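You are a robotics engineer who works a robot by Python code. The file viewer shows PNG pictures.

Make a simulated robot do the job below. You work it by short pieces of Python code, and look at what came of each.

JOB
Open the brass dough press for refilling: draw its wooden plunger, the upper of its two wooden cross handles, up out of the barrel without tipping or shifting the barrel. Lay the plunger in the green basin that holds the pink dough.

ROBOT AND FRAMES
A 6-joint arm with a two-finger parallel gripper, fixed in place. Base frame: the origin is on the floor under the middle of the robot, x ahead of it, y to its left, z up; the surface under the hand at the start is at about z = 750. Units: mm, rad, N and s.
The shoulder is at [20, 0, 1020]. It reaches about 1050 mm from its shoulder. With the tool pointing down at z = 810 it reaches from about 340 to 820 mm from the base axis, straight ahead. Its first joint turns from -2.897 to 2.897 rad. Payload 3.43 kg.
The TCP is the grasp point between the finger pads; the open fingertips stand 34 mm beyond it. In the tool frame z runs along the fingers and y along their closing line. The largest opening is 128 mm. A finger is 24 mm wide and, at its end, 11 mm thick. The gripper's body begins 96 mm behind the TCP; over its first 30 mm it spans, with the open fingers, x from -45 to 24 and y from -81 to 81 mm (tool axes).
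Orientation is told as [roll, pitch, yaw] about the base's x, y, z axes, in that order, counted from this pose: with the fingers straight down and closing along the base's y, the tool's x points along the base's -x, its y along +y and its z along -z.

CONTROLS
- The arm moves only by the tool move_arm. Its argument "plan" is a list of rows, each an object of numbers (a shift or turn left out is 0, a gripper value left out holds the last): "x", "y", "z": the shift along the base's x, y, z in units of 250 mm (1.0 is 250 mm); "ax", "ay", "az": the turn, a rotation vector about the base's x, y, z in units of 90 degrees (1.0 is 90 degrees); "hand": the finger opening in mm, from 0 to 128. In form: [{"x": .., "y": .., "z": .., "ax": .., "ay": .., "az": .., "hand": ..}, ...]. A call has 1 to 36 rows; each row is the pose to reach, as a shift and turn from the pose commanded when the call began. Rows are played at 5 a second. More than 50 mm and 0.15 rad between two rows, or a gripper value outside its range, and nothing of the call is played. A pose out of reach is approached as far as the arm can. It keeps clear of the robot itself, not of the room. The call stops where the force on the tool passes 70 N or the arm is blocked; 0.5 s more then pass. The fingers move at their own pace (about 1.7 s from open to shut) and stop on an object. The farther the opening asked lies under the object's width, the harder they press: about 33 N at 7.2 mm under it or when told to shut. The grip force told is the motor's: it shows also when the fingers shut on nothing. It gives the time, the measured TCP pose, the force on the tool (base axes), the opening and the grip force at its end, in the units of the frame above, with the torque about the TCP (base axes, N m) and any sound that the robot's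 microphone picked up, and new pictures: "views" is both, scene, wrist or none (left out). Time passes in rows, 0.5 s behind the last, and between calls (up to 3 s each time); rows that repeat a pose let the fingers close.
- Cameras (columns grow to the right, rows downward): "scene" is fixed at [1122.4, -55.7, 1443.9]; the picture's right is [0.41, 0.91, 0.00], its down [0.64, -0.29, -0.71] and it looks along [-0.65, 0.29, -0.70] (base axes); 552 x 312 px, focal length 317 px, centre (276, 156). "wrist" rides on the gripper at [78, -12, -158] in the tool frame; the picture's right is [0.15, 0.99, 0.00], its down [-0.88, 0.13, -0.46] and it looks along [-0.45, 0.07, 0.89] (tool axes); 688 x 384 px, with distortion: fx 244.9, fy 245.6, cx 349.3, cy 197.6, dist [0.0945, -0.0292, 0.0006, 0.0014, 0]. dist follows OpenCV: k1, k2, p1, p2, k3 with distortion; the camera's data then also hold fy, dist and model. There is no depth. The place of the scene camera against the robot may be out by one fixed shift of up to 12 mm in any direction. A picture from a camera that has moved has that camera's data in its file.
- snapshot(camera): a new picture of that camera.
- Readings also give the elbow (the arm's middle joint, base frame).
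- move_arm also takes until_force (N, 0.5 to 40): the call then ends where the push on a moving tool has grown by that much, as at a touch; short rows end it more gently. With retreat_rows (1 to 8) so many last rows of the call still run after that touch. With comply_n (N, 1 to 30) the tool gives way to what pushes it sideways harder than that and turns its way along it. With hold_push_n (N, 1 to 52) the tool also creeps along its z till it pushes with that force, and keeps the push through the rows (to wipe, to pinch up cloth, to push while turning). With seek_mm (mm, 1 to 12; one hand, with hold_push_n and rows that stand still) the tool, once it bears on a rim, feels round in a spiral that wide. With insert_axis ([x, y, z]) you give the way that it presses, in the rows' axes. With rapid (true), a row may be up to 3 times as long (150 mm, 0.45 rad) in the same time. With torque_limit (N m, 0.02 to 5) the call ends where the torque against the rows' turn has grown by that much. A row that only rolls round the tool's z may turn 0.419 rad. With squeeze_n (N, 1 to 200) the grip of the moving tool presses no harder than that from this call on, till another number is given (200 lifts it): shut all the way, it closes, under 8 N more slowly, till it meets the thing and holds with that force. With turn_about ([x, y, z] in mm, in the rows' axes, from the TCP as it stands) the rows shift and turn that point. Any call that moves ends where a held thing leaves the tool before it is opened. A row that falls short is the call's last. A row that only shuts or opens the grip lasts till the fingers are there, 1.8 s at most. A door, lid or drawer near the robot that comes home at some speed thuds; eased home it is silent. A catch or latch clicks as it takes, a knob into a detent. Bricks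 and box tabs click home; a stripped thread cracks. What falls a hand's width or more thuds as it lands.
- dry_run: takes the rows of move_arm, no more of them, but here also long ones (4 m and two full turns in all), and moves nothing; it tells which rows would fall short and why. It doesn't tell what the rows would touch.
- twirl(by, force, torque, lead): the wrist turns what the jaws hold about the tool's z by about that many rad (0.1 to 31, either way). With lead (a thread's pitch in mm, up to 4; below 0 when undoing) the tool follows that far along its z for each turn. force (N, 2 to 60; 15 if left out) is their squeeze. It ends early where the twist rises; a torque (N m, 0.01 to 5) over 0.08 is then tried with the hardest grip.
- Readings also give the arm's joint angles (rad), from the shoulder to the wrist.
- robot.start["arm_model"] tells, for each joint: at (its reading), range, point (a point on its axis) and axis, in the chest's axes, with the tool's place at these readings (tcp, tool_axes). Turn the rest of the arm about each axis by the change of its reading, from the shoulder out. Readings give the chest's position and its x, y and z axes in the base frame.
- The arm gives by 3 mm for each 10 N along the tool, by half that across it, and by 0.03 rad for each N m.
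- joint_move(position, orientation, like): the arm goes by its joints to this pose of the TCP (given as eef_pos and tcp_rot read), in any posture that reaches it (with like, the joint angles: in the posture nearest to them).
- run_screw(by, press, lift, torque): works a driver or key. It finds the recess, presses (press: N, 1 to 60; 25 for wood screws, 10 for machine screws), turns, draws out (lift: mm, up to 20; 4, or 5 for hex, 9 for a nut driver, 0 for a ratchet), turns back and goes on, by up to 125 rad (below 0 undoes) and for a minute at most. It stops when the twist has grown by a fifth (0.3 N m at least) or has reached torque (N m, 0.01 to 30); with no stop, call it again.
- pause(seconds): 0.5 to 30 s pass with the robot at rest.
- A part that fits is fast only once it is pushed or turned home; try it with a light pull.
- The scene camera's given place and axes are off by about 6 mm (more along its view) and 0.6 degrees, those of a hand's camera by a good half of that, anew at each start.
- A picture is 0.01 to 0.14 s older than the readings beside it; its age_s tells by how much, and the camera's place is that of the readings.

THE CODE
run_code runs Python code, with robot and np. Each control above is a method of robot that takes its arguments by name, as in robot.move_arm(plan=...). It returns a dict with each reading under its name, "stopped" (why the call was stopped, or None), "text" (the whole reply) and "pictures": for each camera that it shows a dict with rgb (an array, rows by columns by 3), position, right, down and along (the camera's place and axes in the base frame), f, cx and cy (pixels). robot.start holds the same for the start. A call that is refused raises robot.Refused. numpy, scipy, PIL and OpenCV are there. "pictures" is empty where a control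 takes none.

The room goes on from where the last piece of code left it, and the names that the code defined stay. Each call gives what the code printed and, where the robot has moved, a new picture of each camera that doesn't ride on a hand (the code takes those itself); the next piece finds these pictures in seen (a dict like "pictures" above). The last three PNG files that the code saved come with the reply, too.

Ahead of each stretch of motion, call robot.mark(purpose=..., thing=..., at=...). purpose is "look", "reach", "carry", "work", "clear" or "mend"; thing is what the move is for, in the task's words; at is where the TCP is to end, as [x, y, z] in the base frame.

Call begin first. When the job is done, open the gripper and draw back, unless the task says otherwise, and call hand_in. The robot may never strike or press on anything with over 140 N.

Request:
begin()

```text
The code runs in /workdir/runs/start0.
time: 0.0
eef_pos: [362.9, 444.4, 1070.8]
tcp_rot: [0.0, 0.0, -0.001]
contact_force: [0.7, 0.0, 0.4]
moment: [-0.03, 0.01, 0.01]
finger_gap: 127.9
grip_force: 0.0
joint angles: [-0.915, 0.314, 0.0, 1.511, 0.0, 1.316, 0.915]
elbow: [116.4, 129.1, 1382.9]
chest position: [-0.2, -0.3, 1018.7]
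chest axes: [[1.0, 0.0, -0.0002], [0.0, 1.0, -0.0001], [0.0002, 0.0001, 1.0]]
at 0 s; pictures: scene
```

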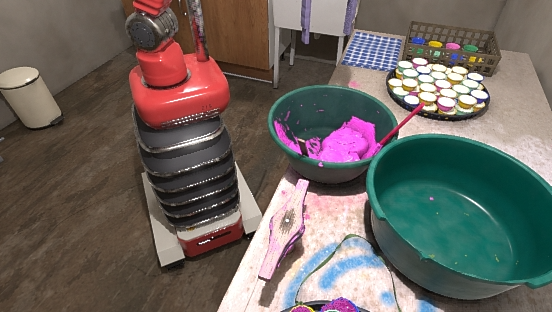

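```python
from PIL import Image
import cv2
print(robot.start.keys())
print(robot.start['arm_model'])
p=robot.start['pictures']['scene']
print({k:v for k,v in p.items() if k!='rgb'})
def sv(rgb,name,box=None,s=3):
    im=Image.fromarray(rgb)
    if box: im=im.crop(box)
    im=im.resize((int(im.width*s),int(im.height*s)),Image.BICUBIC)
    im.save(name)
sv(p['rgb'],'s0.png',s=3)
sv(p['rgb'],'s0c.png',(230,160,380,312),s=7)
w=robot.snapshot(camera='wrist')
print(w.keys())
print(w['text'])
pw=w['pictures']['wrist']
print({k:v for k,v in pw.items() if k!='rgb'})
sv(pw['rgb'],'w0.png',s=2)
```

```text
dict_keys(['stopped', 'text', 'time', 'eef_pos', 'tcp_rot', 'contact_force', 'moment', 'finger_gap', 'grip_force', 'joint angles', 'elbow', 'chest position', 'chest axes', 'pictures', 'arm_model'])
{'at': [-0.91473, 0.31433, 0.0, 1.51093, 0.0, 1.31563, 0.91455], 'range': [[-2.86234, 2.86234], [-1.46608, 2.05949], [0.0, 0.0], [0.03491, 2.56563], [-2.86234, 2.86234], [-2.00713, 2.00713], [-3.00197, 3.00197]], 'point': [[19.8, 0.0, -173.5], [19.8, -0.1, 1.5], [42.3, 29.2, 115.2], [118.0, 127.7, 368.0], [200.0, 234.2, 374.5], [361.3, 443.7, 305.8], [361.3, 443.7, 235.8]], 'axis': [[0.0002, 0.0001, -1.0], [-0.7924, 0.61, -0.0001], [0.0, 0.0, 0.0], [-0.7924, 0.61, -0.0001], [0.5904, 0.7669, -0.2515], [-0.7924, 0.61, -0.0001], [0.0006, 0.0006, -1.0]], 'slides': [False, False, False, False, False, False, False], 'tcp': [361.4, 443.8, 54.8], 'tool_axes': [[-1.0, -0.0002, -0.0006], [-0.0002, 1.0, 0.0006], [0.0006, 0.0006, -1.0]]}
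{'position': array([1122.4,  -55.7, 1443.9]), 'right': array([0.4112, 0.9115, 0.    ]), 'down': array([ 0.6375, -0.2876, -0.7148]), 'along': array([-0.6516,  0.2939, -0.6993]), 'f': 317.1, 'cx': 276.0, 'cy': 156.0, 'age_s': 0.092}
dict_keys(['stopped', 'text', 'taken', 'pictures'])
taken
{'position': array([ 283.3,  431.1, 1230.7]), 'right': array([-0.1475,  0.9891,  0.0013]), 'down': array([0.8805, 0.1308, 0.4558]), 'along': array([ 0.4506,  0.0683, -0.8901]), 'f': 244.9, 'cx': 349.3, 'cy': 197.6, 'fy': 245.6, 'dist': array([ 0.0945, -0.0292,  0.0006,  0.0014,  0.    ]), 'model': 'radial', 'age_s': 0.1}
at 0 s; pictures: s0.png, s0c.png, w0.png
```

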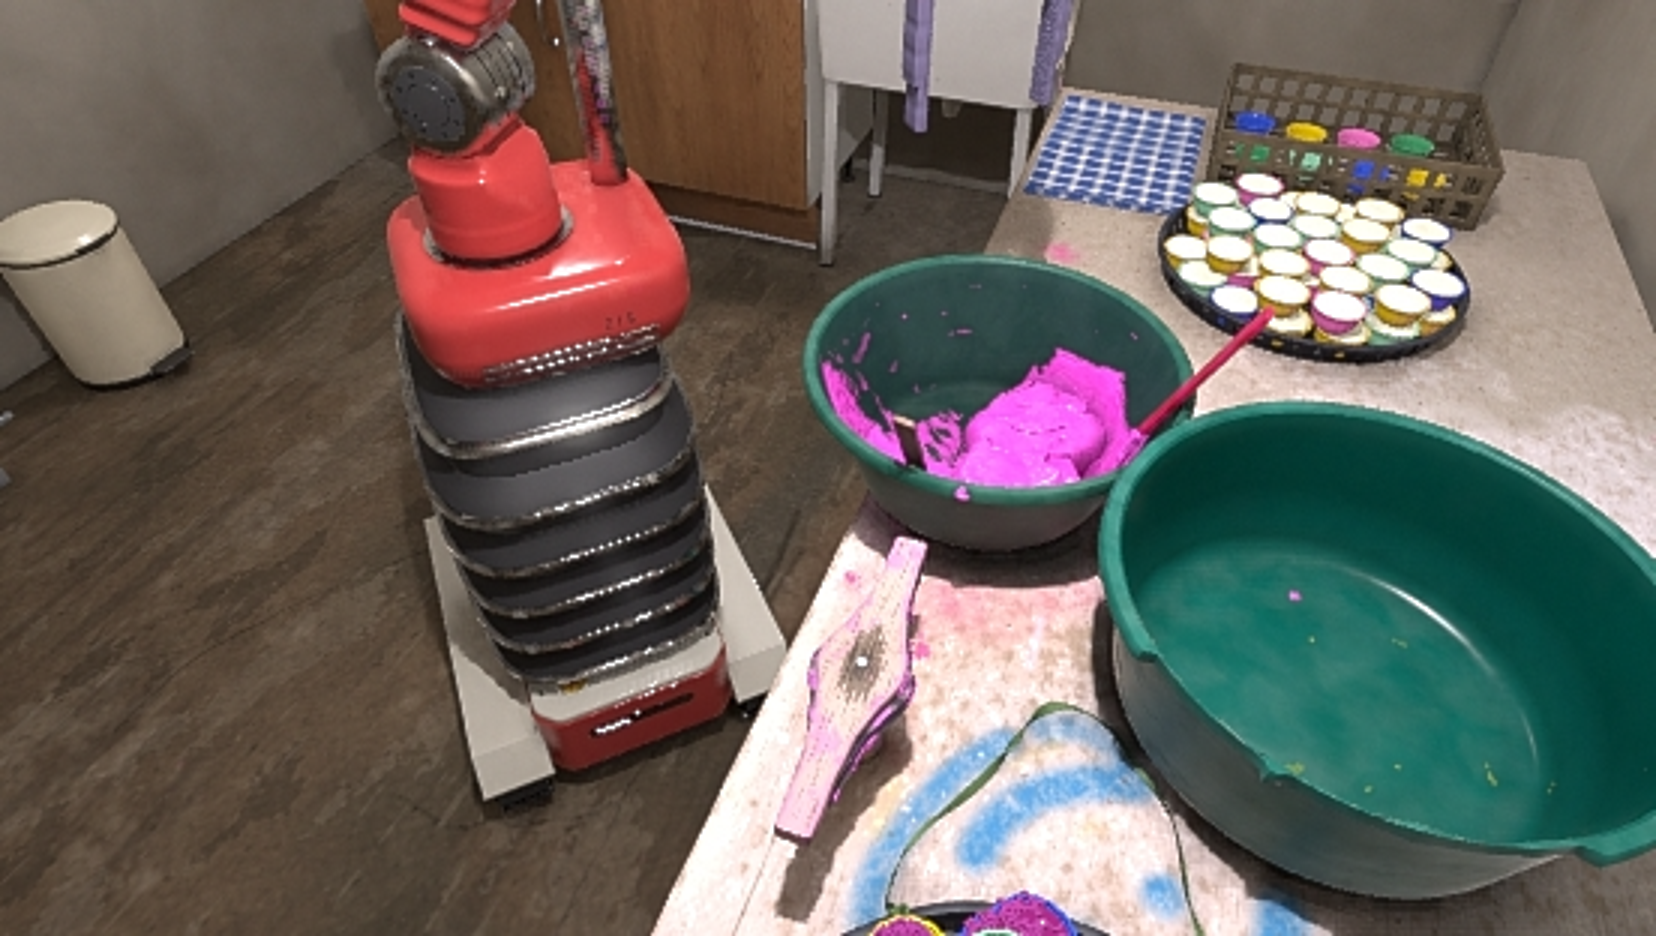

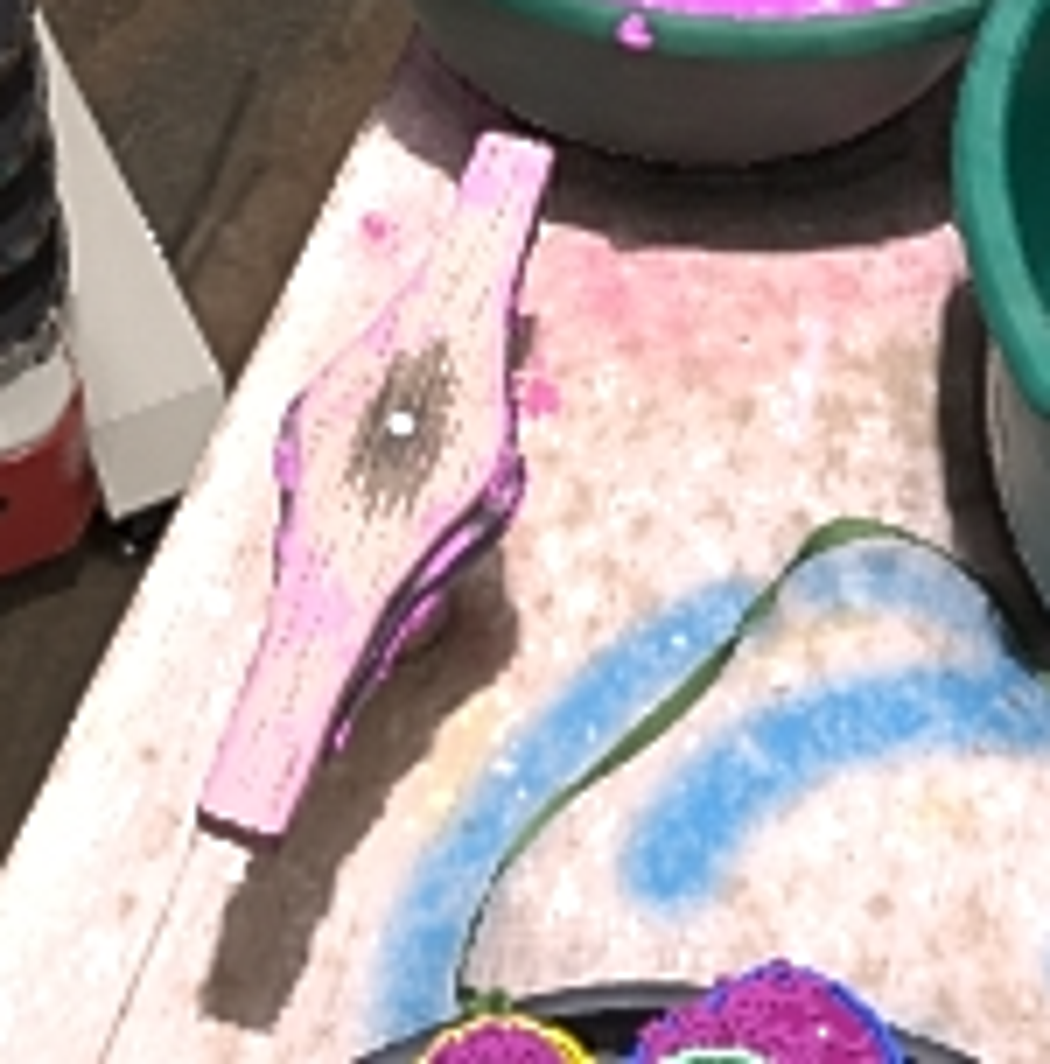

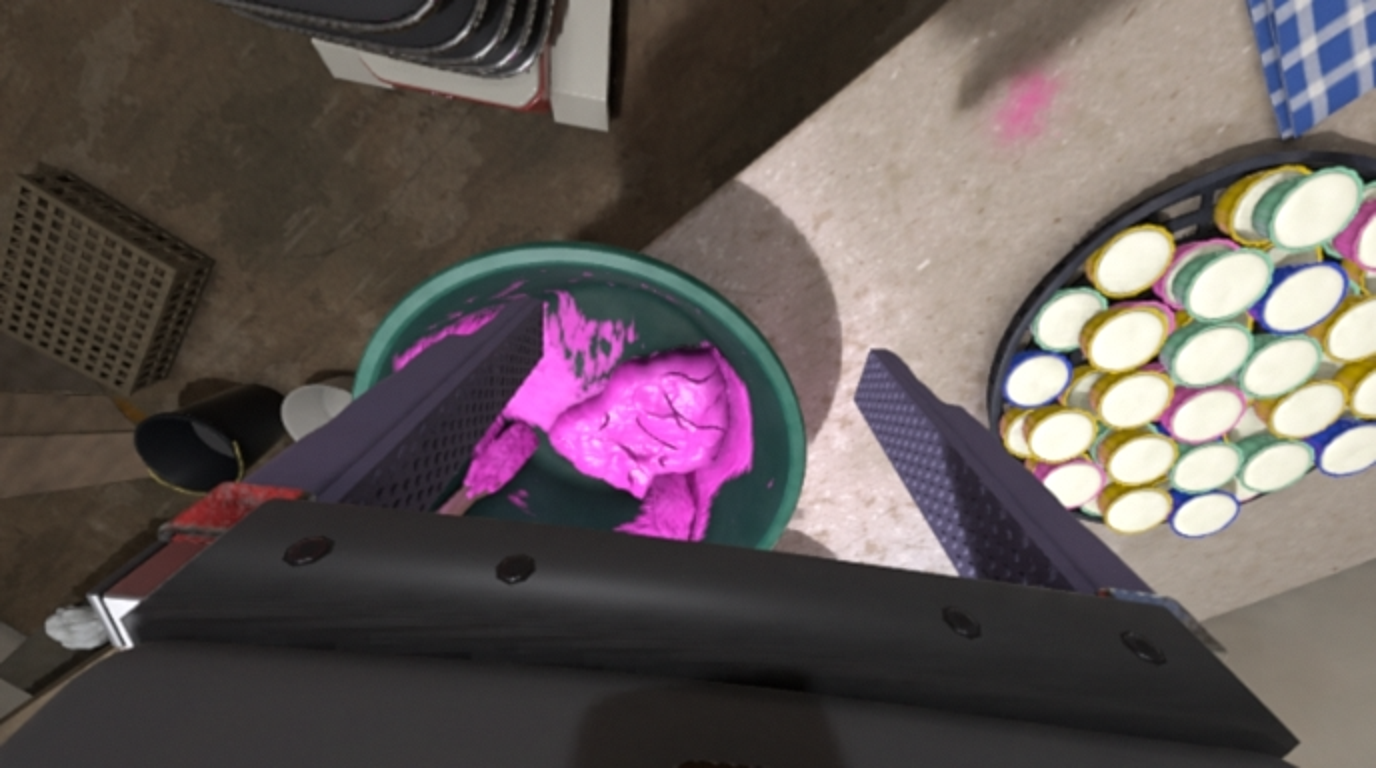

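```python
def ray(p,u,v):
    if 'dist' in p and p['dist'] is not None:
        K=np.array([[p['f'],0,p['cx']],[0,p.get('fy',p['f']),p['cy']],[0,0,1]])
        x,y=cv2.undistortPointsIter(np.array([[[u,v]]],float),K,np.array(p['dist'],float),None,None,(3,100,1e-9))[0,0]
    else:
        x=(u-p['cx'])/p['f'];y=(v-p['cy'])/p['f']
    d=x*np.array(p['right'])+y*np.array(p['down'])+np.array(p['along'])
    return np.array(p['position'],float),d/np.linalg.norm(d)
def atz(p,u,v,z):
    o,d=ray(p,u,v); return o+d*(z-o[2])/d[2]
def proj(p,X):
    X=np.atleast_2d(np.array(X,float))-p['position']
    c=np.stack([X@p['right'],X@p['down'],X@p['along']],1)
    K=np.array([[p['f'],0,p['cx']],[0,p.get('fy',p['f']),p['cy']],[0,0,1]])
    d=np.array(p['dist'],float) if 'dist' in p else np.zeros(5)
    return cv2.projectPoints(c,np.zeros(3),np.zeros(3),K,d)[0][:,0]
def tri(obs):
    A=np.zeros((3,3));b=np.zeros(3)
    for p,u,v in obs:
        o,d=ray(p,u,v);M=np.eye(3)-np.outer(d,d);A+=M;b+=M@o
    X=np.linalg.solve(A,b)
    return X,[np.round(proj(p,X)[0]-[u,v],1) for p,u,v in obs]
np.set_printoptions(precision=1,suppress=True)
ps=p
for z in (750,800,850,880,900):
    print(z,'screw',atz(ps,287.3,220.4,z),'far',atz(ps,303.8,180.3,z),'near',atz(ps,264.7,277.3,z))
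rim_s=[(268.5,118),(280,98),(300,87.5),(320,85),(350,89),(378,103),(396,120),(380,155),(350,166.5),(320,166.5),(295,157),(276,139)]
for z in (850,870,890,910):
    P=np.array([atz(ps,u,v,z) for u,v in rim_s])
    A=np.c_[2*P[:,:2],np.ones(len(P))];c=np.linalg.lstsq(A,(P[:,:2]**2).sum(1),rcond=None)[0]
    print('s',z,c[:2],np.sqrt(c[2]+c[0]**2+c[1]**2))
rim_w=[(177,192),(190,162),(225,134),(280,120.5),(330,130),(375,161),(402,215),(398,250),(388,272)]
for z in (850,870,890,910):
    P=np.array([atz(pw,u,v,z) for u,v in rim_w])
    A=np.c_[2*P[:,:2],np.ones(len(P))];c=np.linalg.lstsq(A,(P[:,:2]**2).sum(1),rcond=None)[0]
    print('w',z,c[:2],np.sqrt(c[2]+c[0]**2+c[1]**2))
print(tri([(ps,354,84.5),(pw,513,52)]))
print('edge',atz(ps,217,312,750),atz(ps,286,170,750),atz(ps,330,80,750),atz(pw,322,124,750),atz(pw,470,0,750))
sv(ps['rgb'],'s0b.png',(255,70,435,195),s=7)
```

```text
750 screw [705.4 164.5 750. ] far [600.9 268.  750. ] near [821.1  52.3 750. ]
800 screw [735.5 148.6 800. ] far [638.5 244.7 800. ] near [842.8  44.5 800. ]
850 screw [765.5 132.8 850. ] far [676.1 221.4 850. ] near [864.5  36.7 850. ]
880 screw [783.5 123.2 880. ] far [698.6 207.4 880. ] near [877.5  32.1 880. ]
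900 screw [795.5 116.9 900. ] far [713.7 198.  900. ] near [886.2  29.  900. ]
s 850 [495.7 408.9] 193.8841669800442
s 870 [516.8 393.2] 187.35498136024117
s 890 [537.9 377.6] 180.8257957404395
s 910 [559. 362.] 174.296610120638
w 850 [566.1 369.4] 203.19148078043492
w 870 [551.2 372.6] 192.51685610057865
w 890 [536.4 375.9] 181.8422314207205
w 910 [521.5 379.1] 171.16760674085697
(array([225.8, 694.7, 748.6]), [array([-0.6,  0.2]), array([1.2, 0.7])])
edge [848.7 -67.  750. ] [542.8 238.6 750. ] [157.3 625.1 750. ] [379.5 393.6 750. ] [171.1 597.8 750. ]
at 0 s; pictures: s0b.png
```

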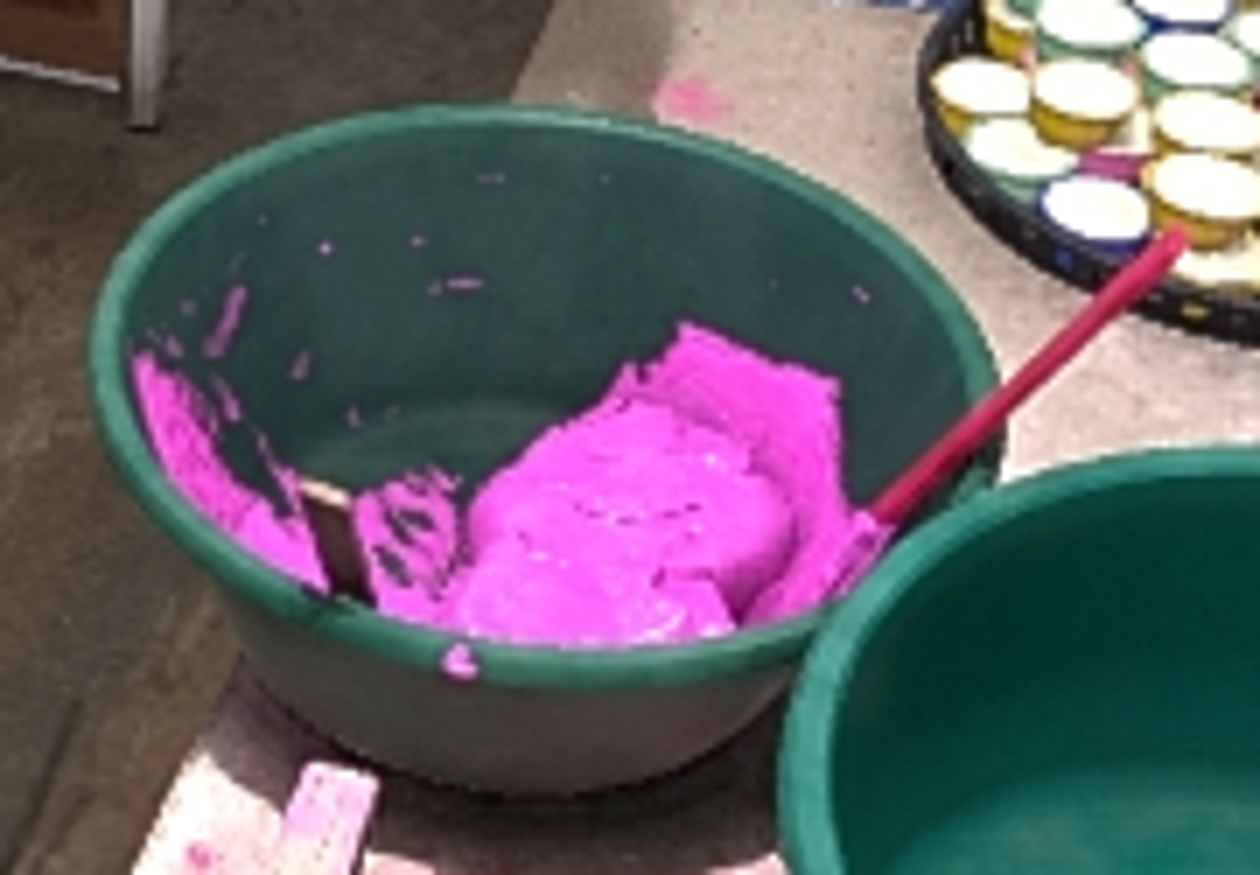

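```python
from scipy.spatial.transform import Rotation as Rot, Slerp
R0=Rot.from_matrix(np.diag([-1.,1,-1]))
def ori(yaw,tilt=0,roll=0):
    return Rot.from_euler('z',yaw,degrees=True)*Rot.from_euler('y',-tilt,degrees=True)*Rot.from_euler('x',roll,degrees=True)*R0
def Rof(r): return Rot.from_euler('xyz',r['tcp_rot'])*R0
cmd={'p':np.array(robot.start['eef_pos'],float),'R':Rof(robot.start)}
def row(P,R,hand=None):
    d=(np.array(P,float)-cmd['p'])/250; a=(R*cmd['R'].inv()).as_rotvec()/(np.pi/2)
    r=dict(x=float(d[0]),y=float(d[1]),z=float(d[2]),ax=float(a[0]),ay=float(a[1]),az=float(a[2]))
    if hand is not None: r['hand']=float(hand)
    return r
for tilt in (0,10,20,30):
    pl=[row([785,123,z],ori(-44,tilt)) for z in (880,930,980,1010,1040)]
    print(tilt,robot.dry_run(plan=pl)['text'])
```

```text
0 would fall short: row 4, 5 (row 4: the arm is stretched; short by 20.0 mm and 0.0 rad; no clear posture reaches the last pose from here; it does with the tool turned by [0.384, -0.367, 0.0] rad about the base axes)
10 every row is in reach
20 every row is in reach
30 every row is in reach
at 0 s; pictures: scene
```

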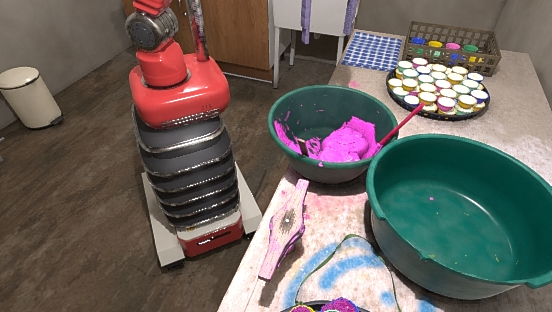

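```python
def path(wps,v=40,w=0.11,hand=None,nmin=3,ease=True):
    # wps: list of (P,R); smooth spline through them from the commanded pose
    from scipy.interpolate import PchipInterpolator, CubicSpline
    P=np.array([cmd['p']]+[np.array(a,float) for a,b in wps]); Rs=Rot.concatenate([cmd['R']]+[b for a,b in wps])
    seg=np.maximum(np.linalg.norm(np.diff(P,axis=0),axis=1)/v,np.array([(Rs[i+1]*Rs[i].inv()).magnitude() for i in range(len(P)-1)])/w)
    seg=np.maximum(seg,1e-3)
    t=np.r_[0,np.cumsum(seg)]
    f=PchipInterpolator(t,P); sl=Slerp(t,Rs)
    n=max(nmin,int(np.ceil(t[-1]*(1.3 if ease else 1))))
    u=np.arange(1,n+1)/n
    if ease:
        a=0.23; s=np.where(u<a,u*u/(2*a*(1-a)),np.where(u>1-a,1-(1-u)**2/(2*a*(1-a)),(u-a/2)/(1-a)))
    else: s=u
    tt=np.clip(s*t[-1],0,t[-1])
    rows=[]
    for i,x in enumerate(tt):
        h=None
        if hand is not None: h=hand if np.isscalar(hand) else hand[0]+(hand[1]-hand[0])*u[i]
        rows.append(row(f(x),sl(x),h))
    return rows
def go(wps,views='both',v=40,w=0.11,hand=None,nmin=3,ease=True,extra=0,**kw):
    rows=path(wps,v,w,hand,nmin,ease)
    rows+= [rows[-1]]*extra
    r=robot.move_arm(plan=rows,views=views,**kw)
    if r['stopped'] is None:
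        cmd['p']=np.array(wps[-1][0],float);cmd['R']=wps[-1][1]
    else:
        cmd['p']=np.array(r['eef_pos'],float);cmd['R']=Rof(r)
    print(len(rows),'rows',r['text'])
    return r
T=[625,225,1040]
robot.mark(purpose='reach',thing='wooden plunger',at=T)
r1=go([(T,ori(-38,15))])
w1=r1['pictures']['wrist'];s1=r1['pictures']['scene']
sv(w1['rgb'],'w1.png',s=2)
```

```text
12 rows time: 3.6
eef_pos: [621.6, 226.5, 1042.8]
tcp_rot: [0.0, -0.259, -0.657]
contact_force: [-1.0, 1.1, 0.0]
moment: [0.0, -0.03, -0.02]
finger_gap: 127.9
grip_force: 0.0
joint angles: [-0.45, 0.464, 0.0, 1.382, -0.251, 1.189, 1.19]
elbow: [213.0, 94.3, 1359.0]
joints allow a turn about the tool's z of: [1.745, -4.189]
chest position: [-0.0, -0.3, 1018.7]
chest axes: [[1.0, 0.0, -0.0003], [0.0, 1.0, 0.0], [0.0003, 0.0, 1.0]]
at 4 s; pictures: scene, w1.png
```

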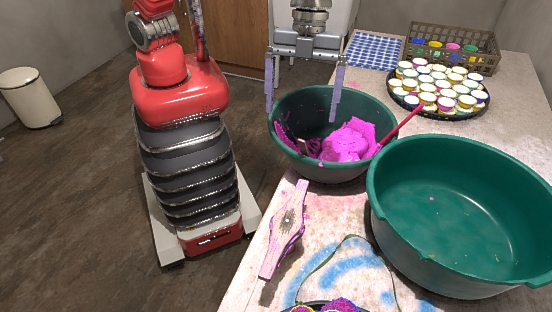

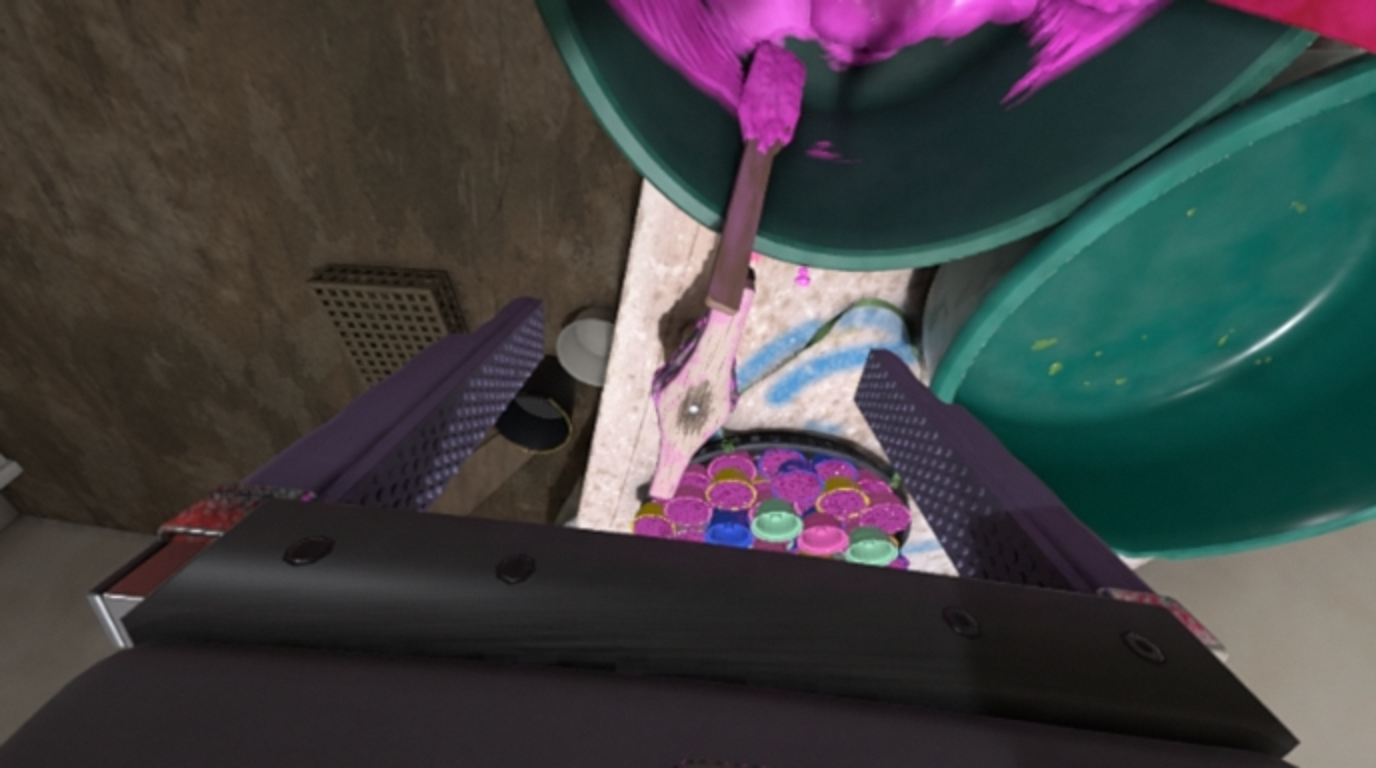

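```python
r=robot.snapshot(camera='wrist');w1b=r['pictures']['wrist']
print(w1['position'],w1b['position'],w1b['age_s'])
sv(w1b['rgb'],'w1c.png',(300,110,420,270),s=7)
r=robot.snapshot(camera='scene');s1b=r['pictures']['scene']
sv(s1b['rgb'],'s1c.png',(250,0,400,180),s=6)
print(tri([(ps,287.3,220.4),(w1b,346.8,204.2)]))
print(tri([(ps,264.7,277.3),(w1b,330.5,248.5)]))
print(tri([(ps,301.5,140),(w1b,361,152.5)]))
```

```text
[ 523.8  287.5 1177.1] [ 523.8  287.5 1177.1] 0.09
(array([773.6, 127.2, 864.5]), [array([-0.5, -0.1]), array([0.6, 0. ])])
(array([869.4,  33. , 863.9]), [array([-1. , -0.2]), array([ 0.9, -0. ])])
(array([643.5, 224.2, 956.2]), [array([-0.4, -0. ]), array([0.8, 0. ])])
at 4 s; pictures: w1c.png, s1c.png
```

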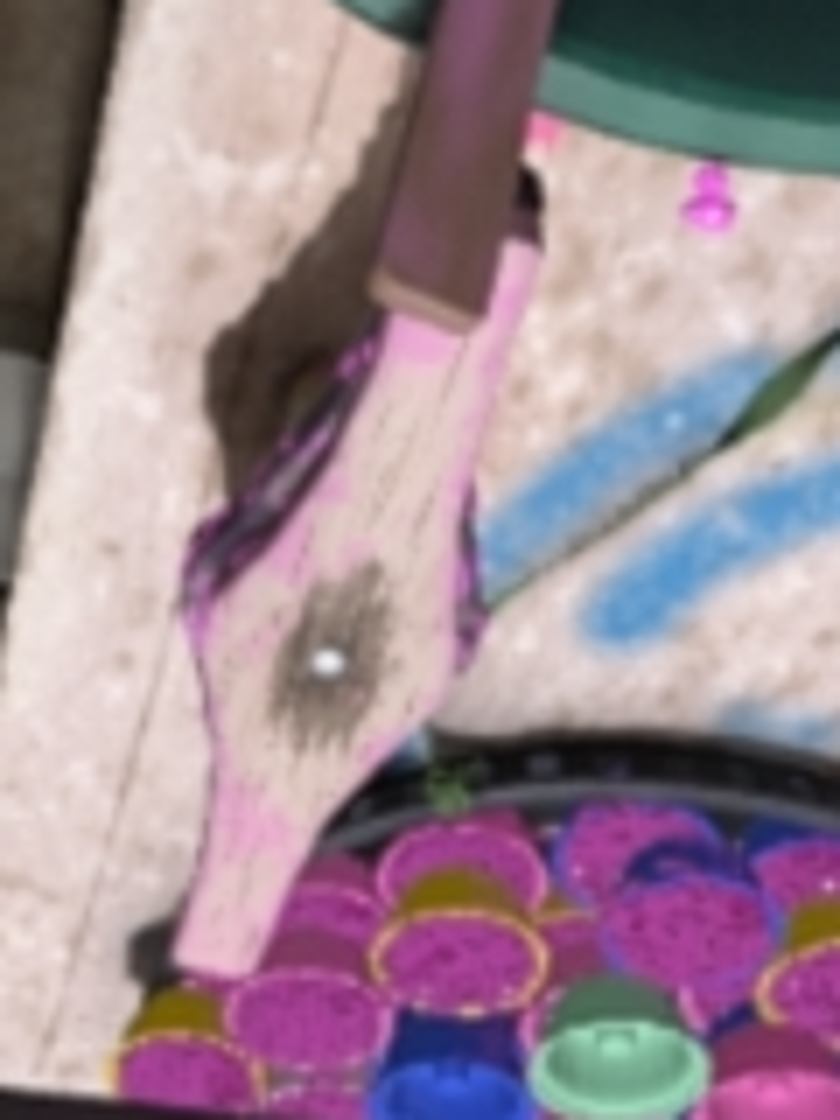

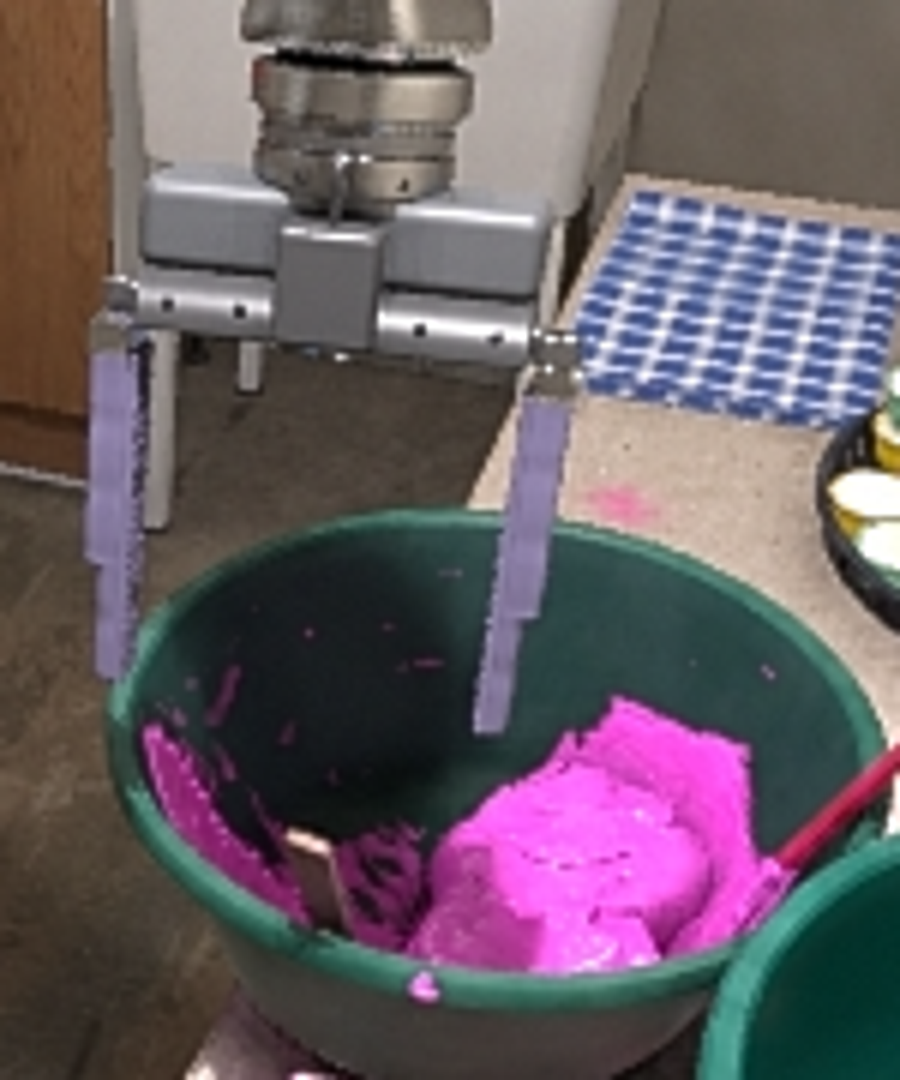

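```python
Rg=ori(-44.5,12)
T=[760,140.5,940]
robot.mark(purpose='reach',thing='wooden plunger',at=T)
r2=go([([700,185,1010],ori(-42,13.5)),(T,Rg)],hand=(128,104),v=35)
r=robot.snapshot(camera='wrist');w2=r['pictures']['wrist']
s2=robot.snapshot(camera='scene')['pictures']['scene']
sv(w2['rgb'],'w2.png',s=2)
sv(w2['rgb'],'w2c.png',(290,50,450,280),s=5)
print(w2['position'])
```

```text
8 rows time: 5.7
eef_pos: [758.1, 138.3, 941.2]
tcp_rot: [-0.002, -0.208, -0.772]
contact_force: [0.0, -0.5, 0.2]
moment: [0.02, -0.01, 0.01]
finger_gap: 104.0
grip_force: 0.0
joint angles: [-0.246, 0.841, 0.0, 0.993, -0.19, 1.203, 1.075]
elbow: [332.9, 76.7, 1258.0]
joints allow a turn about the tool's z of: [1.92, -4.014]
chest position: [0.1, -0.4, 1018.7]
chest axes: [[1.0, 0.0, -0.0005], [0.0, 1.0, 0.0], [0.0005, 0.0, 1.0]]
[ 672.   207.3 1081.9]
at 6 s; pictures: scene, w2.png, w2c.png
```

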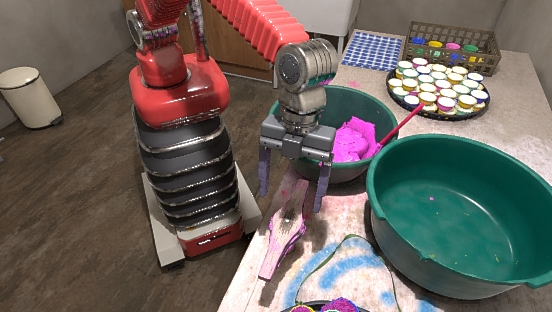

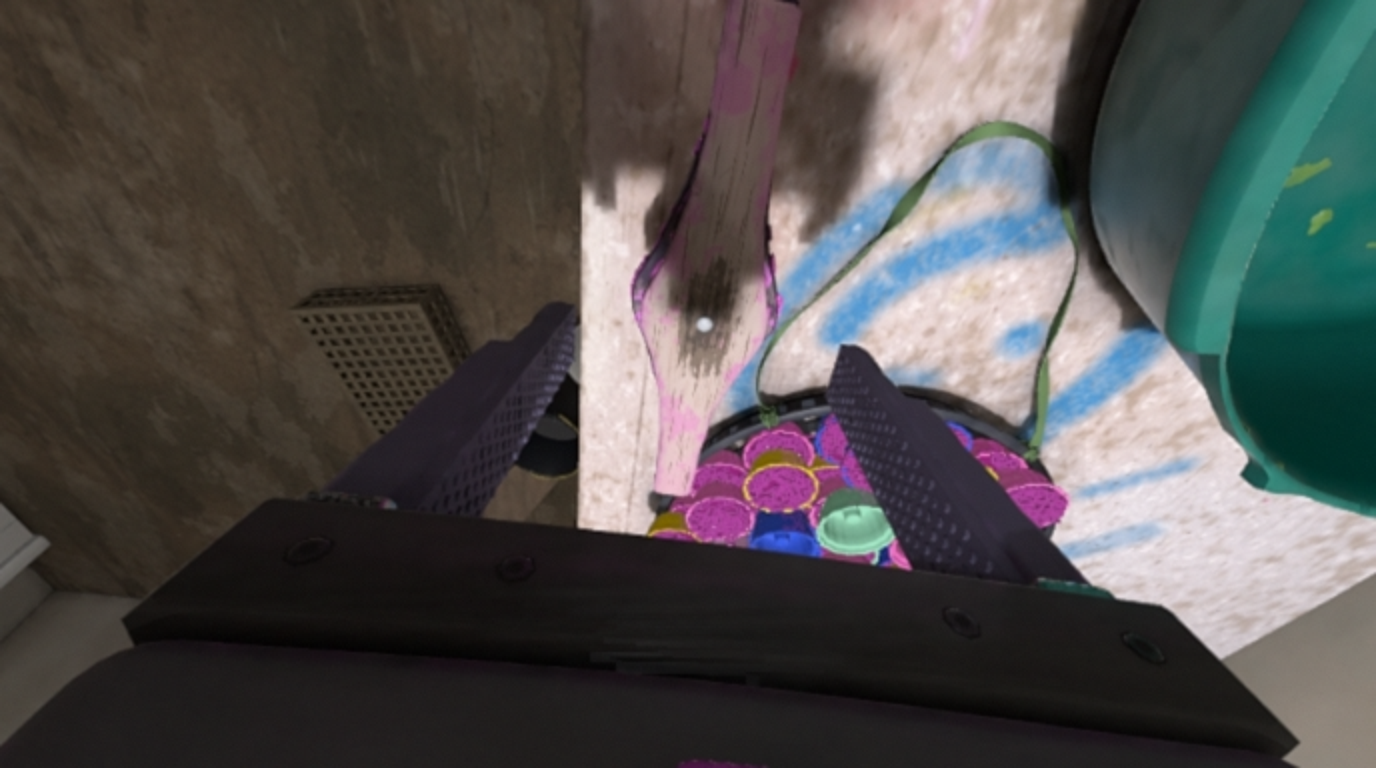

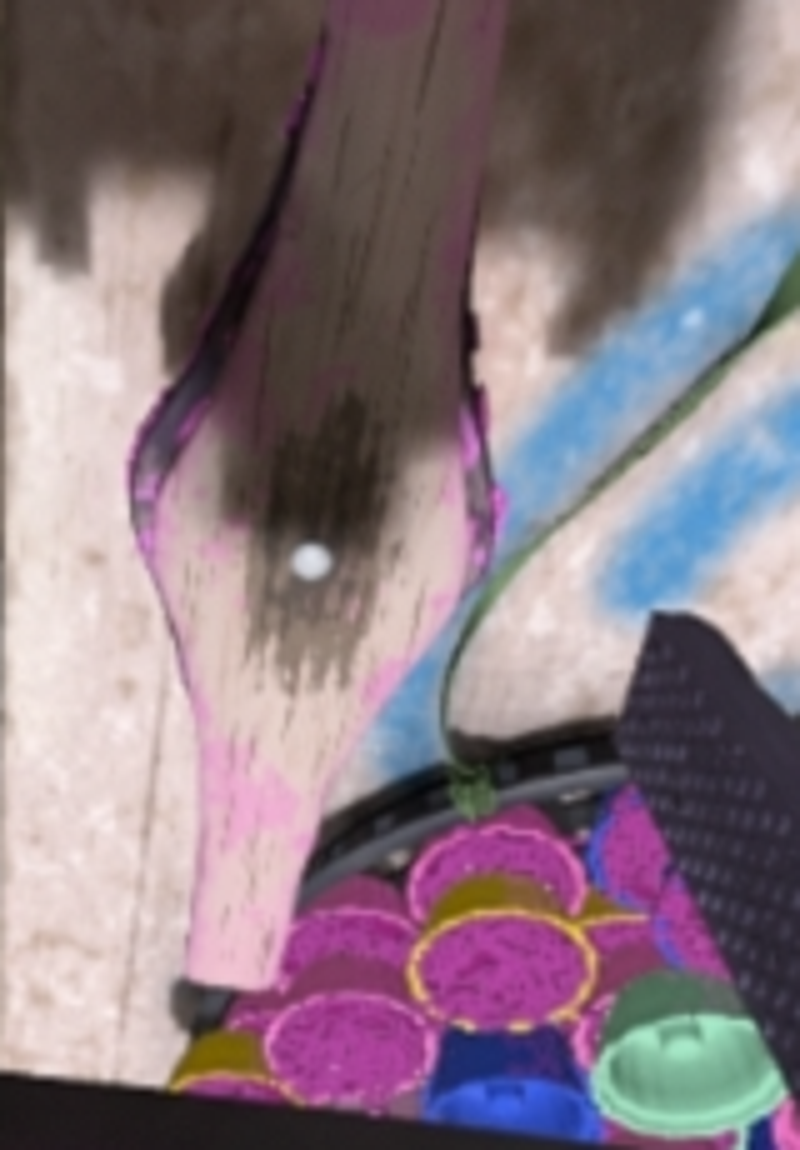

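```python
def avg(cam,n=8):
    ps_=[robot.snapshot(camera=cam)['pictures'][cam] for i in range(n)]
    q=dict(ps_[0]);q['rgb']=np.mean([a['rgb'].astype(float) for a in ps_],0).round().astype(np.uint8);return q
w2=avg('wrist');s2=avg('scene')
def cen(p,u,v,r=4,th=0.5):
    g=p['rgb'].astype(float)[:,:,2];u0,v0=int(round(u)),int(round(v))
    a=g[v0-r:v0+r+1,u0-r:u0+r+1];a=np.clip(a-(np.median(a)+th*(a.max()-np.median(a))),0,None)
    yy,xx=np.mgrid[-r:r+1,-r:r+1];return u0+(a*xx).sum()/a.sum(),v0+(a*yy).sum()/a.sum()
c0=cen(ps,287,220,3);c1=cen(w1b,346.5,204,3);c2=cen(w2,352,162,6)
print(c0,c1,c2)
print(tri([(ps,*c0),(w1b,*c1),(w2,*c2)]))
print(tri([(w1b,*c1),(w2,*c2)]));print(tri([(ps,*c0),(w2,*c2)]))
C=tri([(ps,*c0),(w1b,*c1),(w2,*c2)])[0]
a=np.radians(-44.5);U=np.array([np.cos(a),np.sin(a),0]);V=np.array([-np.sin(a),np.cos(a),0]);Z=np.array([0,0,1.])
def rect(p,O,A,B,ra,rb,s=6,gam=1):
    aa,bb=np.meshgrid(np.arange(ra[0],ra[1],1/s),np.arange(rb[0],rb[1],1/s))
    X=O+aa.reshape(-1,1)*A+bb.reshape(-1,1)*B
    uv=proj(p,X).reshape(*aa.shape,2).astype(np.float32)
    im=cv2.remap(p['rgb'],uv[...,0],uv[...,1],cv2.INTER_CUBIC)
    return (255*(im/255.)**gam).astype(np.uint8)
ims=[]
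for q in (ps,w1b,w2):
    im=rect(q,C,U,V,(-160,160),(-55,55),s=4,gam=0.7)
    for k in range(-160,160,20): cv2.line(im,((k+160)*4,0),((k+160)*4,12),(255,255,0),1)
    for k in range(-50,55,10): cv2.line(im,(0,(k+55)*4),(14,(k+55)*4),(255,255,0),1)
    cv2.line(im,(0,220),(1280,220),(0,255,255),1);cv2.line(im,(640,0),(640,440),(0,255,255),1)
    ims.append(im)
Image.fromarray(np.vstack(ims)).save('rect.png')
g=(255*(w2['rgb']/255.)**0.6).astype(np.uint8)
sv(g,'w2d.png',(305,80,405,190),s=10)
sv(s2['rgb'],'s2d.png',(250,190,330,300),s=10)
```

```text
(np.float64(286.8084714548803), np.float64(220.05709023941068)) (np.float64(346.3762711864407), np.float64(204.0406779661017)) (np.float64(351.7029010835372), np.float64(161.8164977280671))
(array([772.9, 127.2, 864.7]), [array([-0.2, -0. ]), array([0.8, 0. ]), array([-1. ,  0.1])])
(array([773.5, 126.5, 863.5]), [array([ 0.7, -0.1]), array([-1.2,  0.2])])
(array([773.3, 127.8, 864.6]), [array([0.1, 0. ]), array([-0.3, -0. ])])
at 6 s; pictures: rect.png, w2d.png, s2d.png
```

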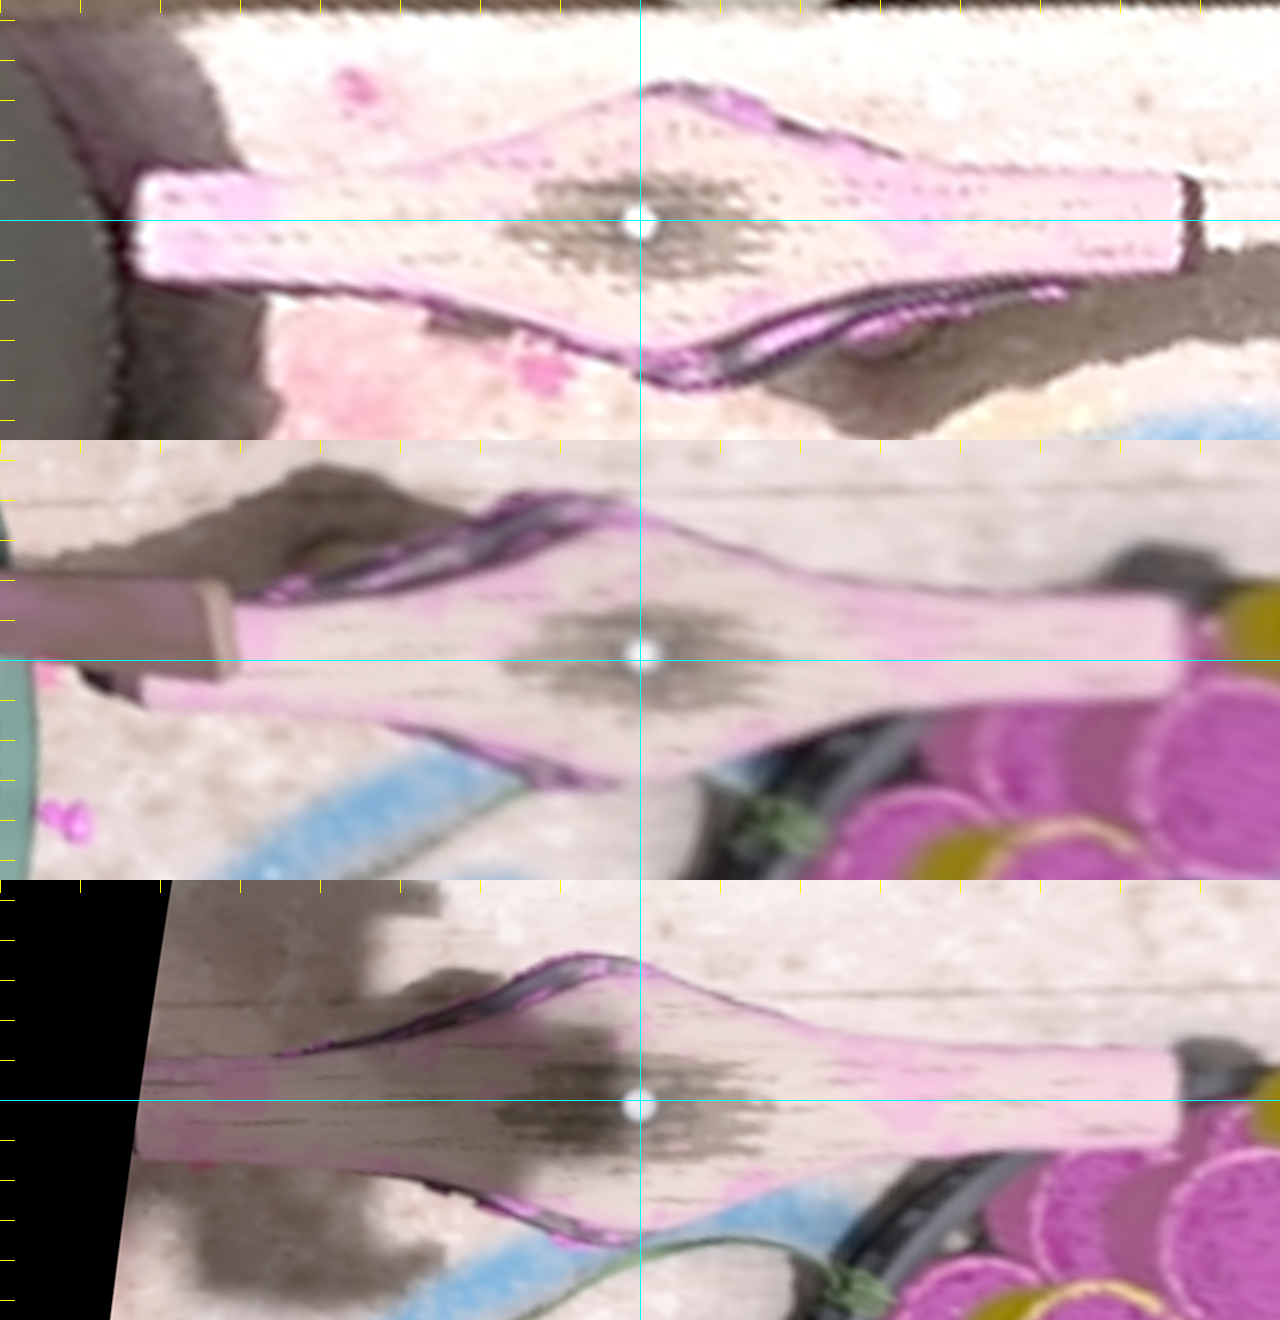

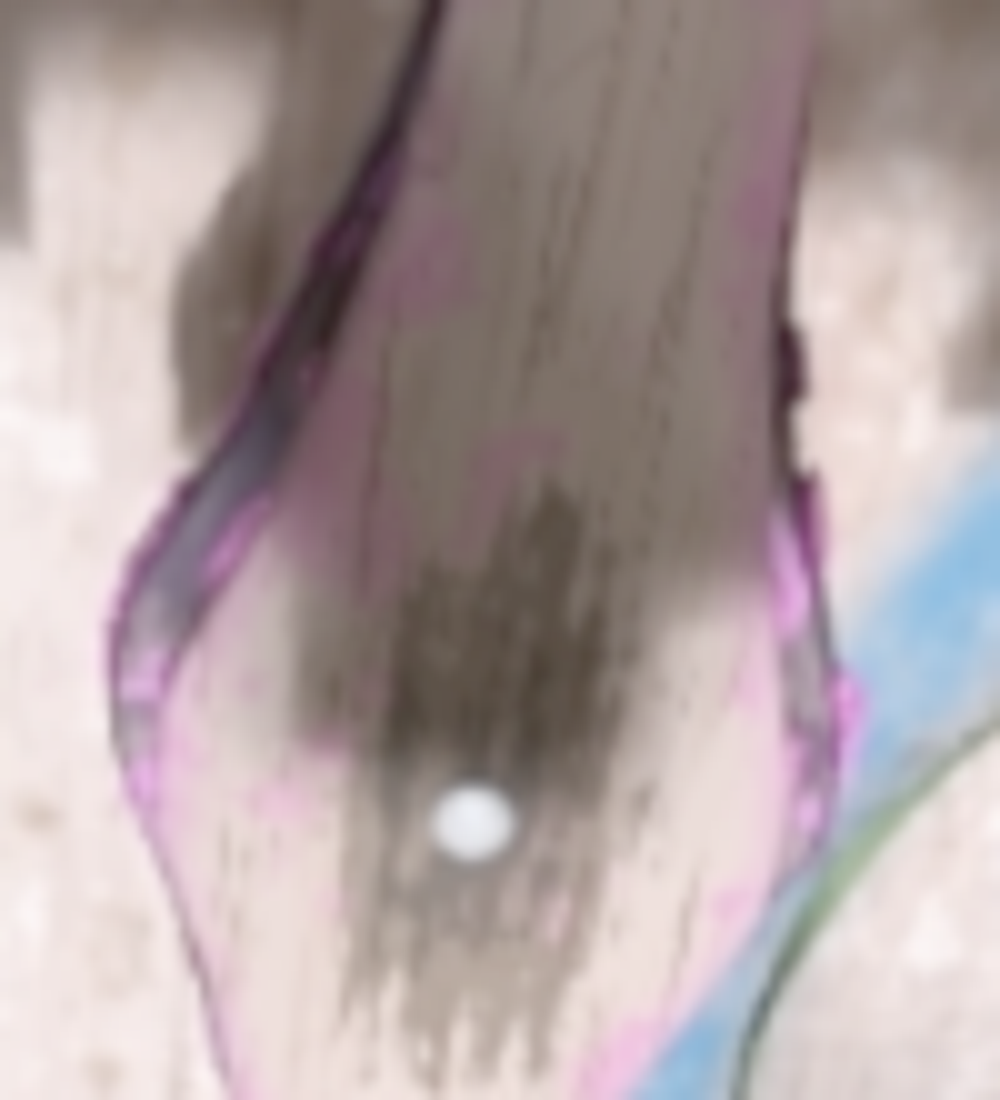

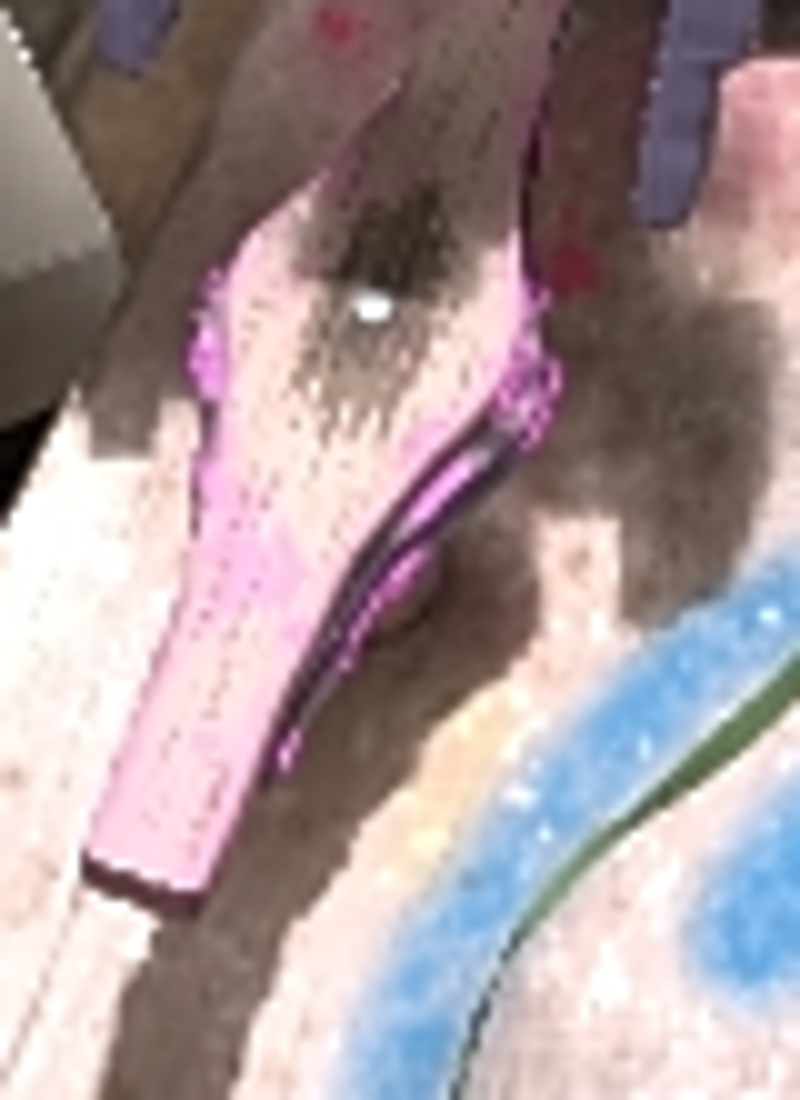

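```python
def tips(r,gap=None):
    R=Rof(r);P=np.array(r['eef_pos']);g=(gap or r['finger_gap'])/2
    return np.array([P+R.apply([x,s*y,34]) for s in(-1,1) for x,y in((12,g),(-12,g),(-12,g+11),(12,g+11))])
def over(p,pts,box,s,name,gam=0.6):
    g=(255*(p['rgb']/255.)**gam).astype(np.uint8)
    im=np.array(Image.fromarray(g).crop(box).resize(((box[2]-box[0])*s,(box[3]-box[1])*s),Image.BICUBIC))
    for u,v in proj(p,pts):
        cv2.circle(im,(int((u+.5-box[0])*s),int((v+.5-box[1])*s)),3,(255,0,0),-1)
    Image.fromarray(im).save(name)
over(w2,tips(r2),(255,130,455,220),7,'a.png')
over(s2,tips(r2),(245,170,335,225),14,'b.png')
print(proj(w2,tips(r2)))
R=Rof(r2);print(R.inv().apply(w2['position']-r2['eef_pos']), R.inv().apply(w2['right']),R.inv().apply(w2['along']))
```

```text
[[287.1 153.7]
 [286.3 180.8]
 [273.2 179. ]
 [273.2 151.7]
 [411.8 171.4]
 [404.6 196.7]
 [416.8 198.3]
 [424.7 173.1]]
[  78.4  -10.9 -160.3] [ 0.1  1.  -0. ] [-0.5  0.1  0.9]
at 6 s; pictures: a.png, b.png
```

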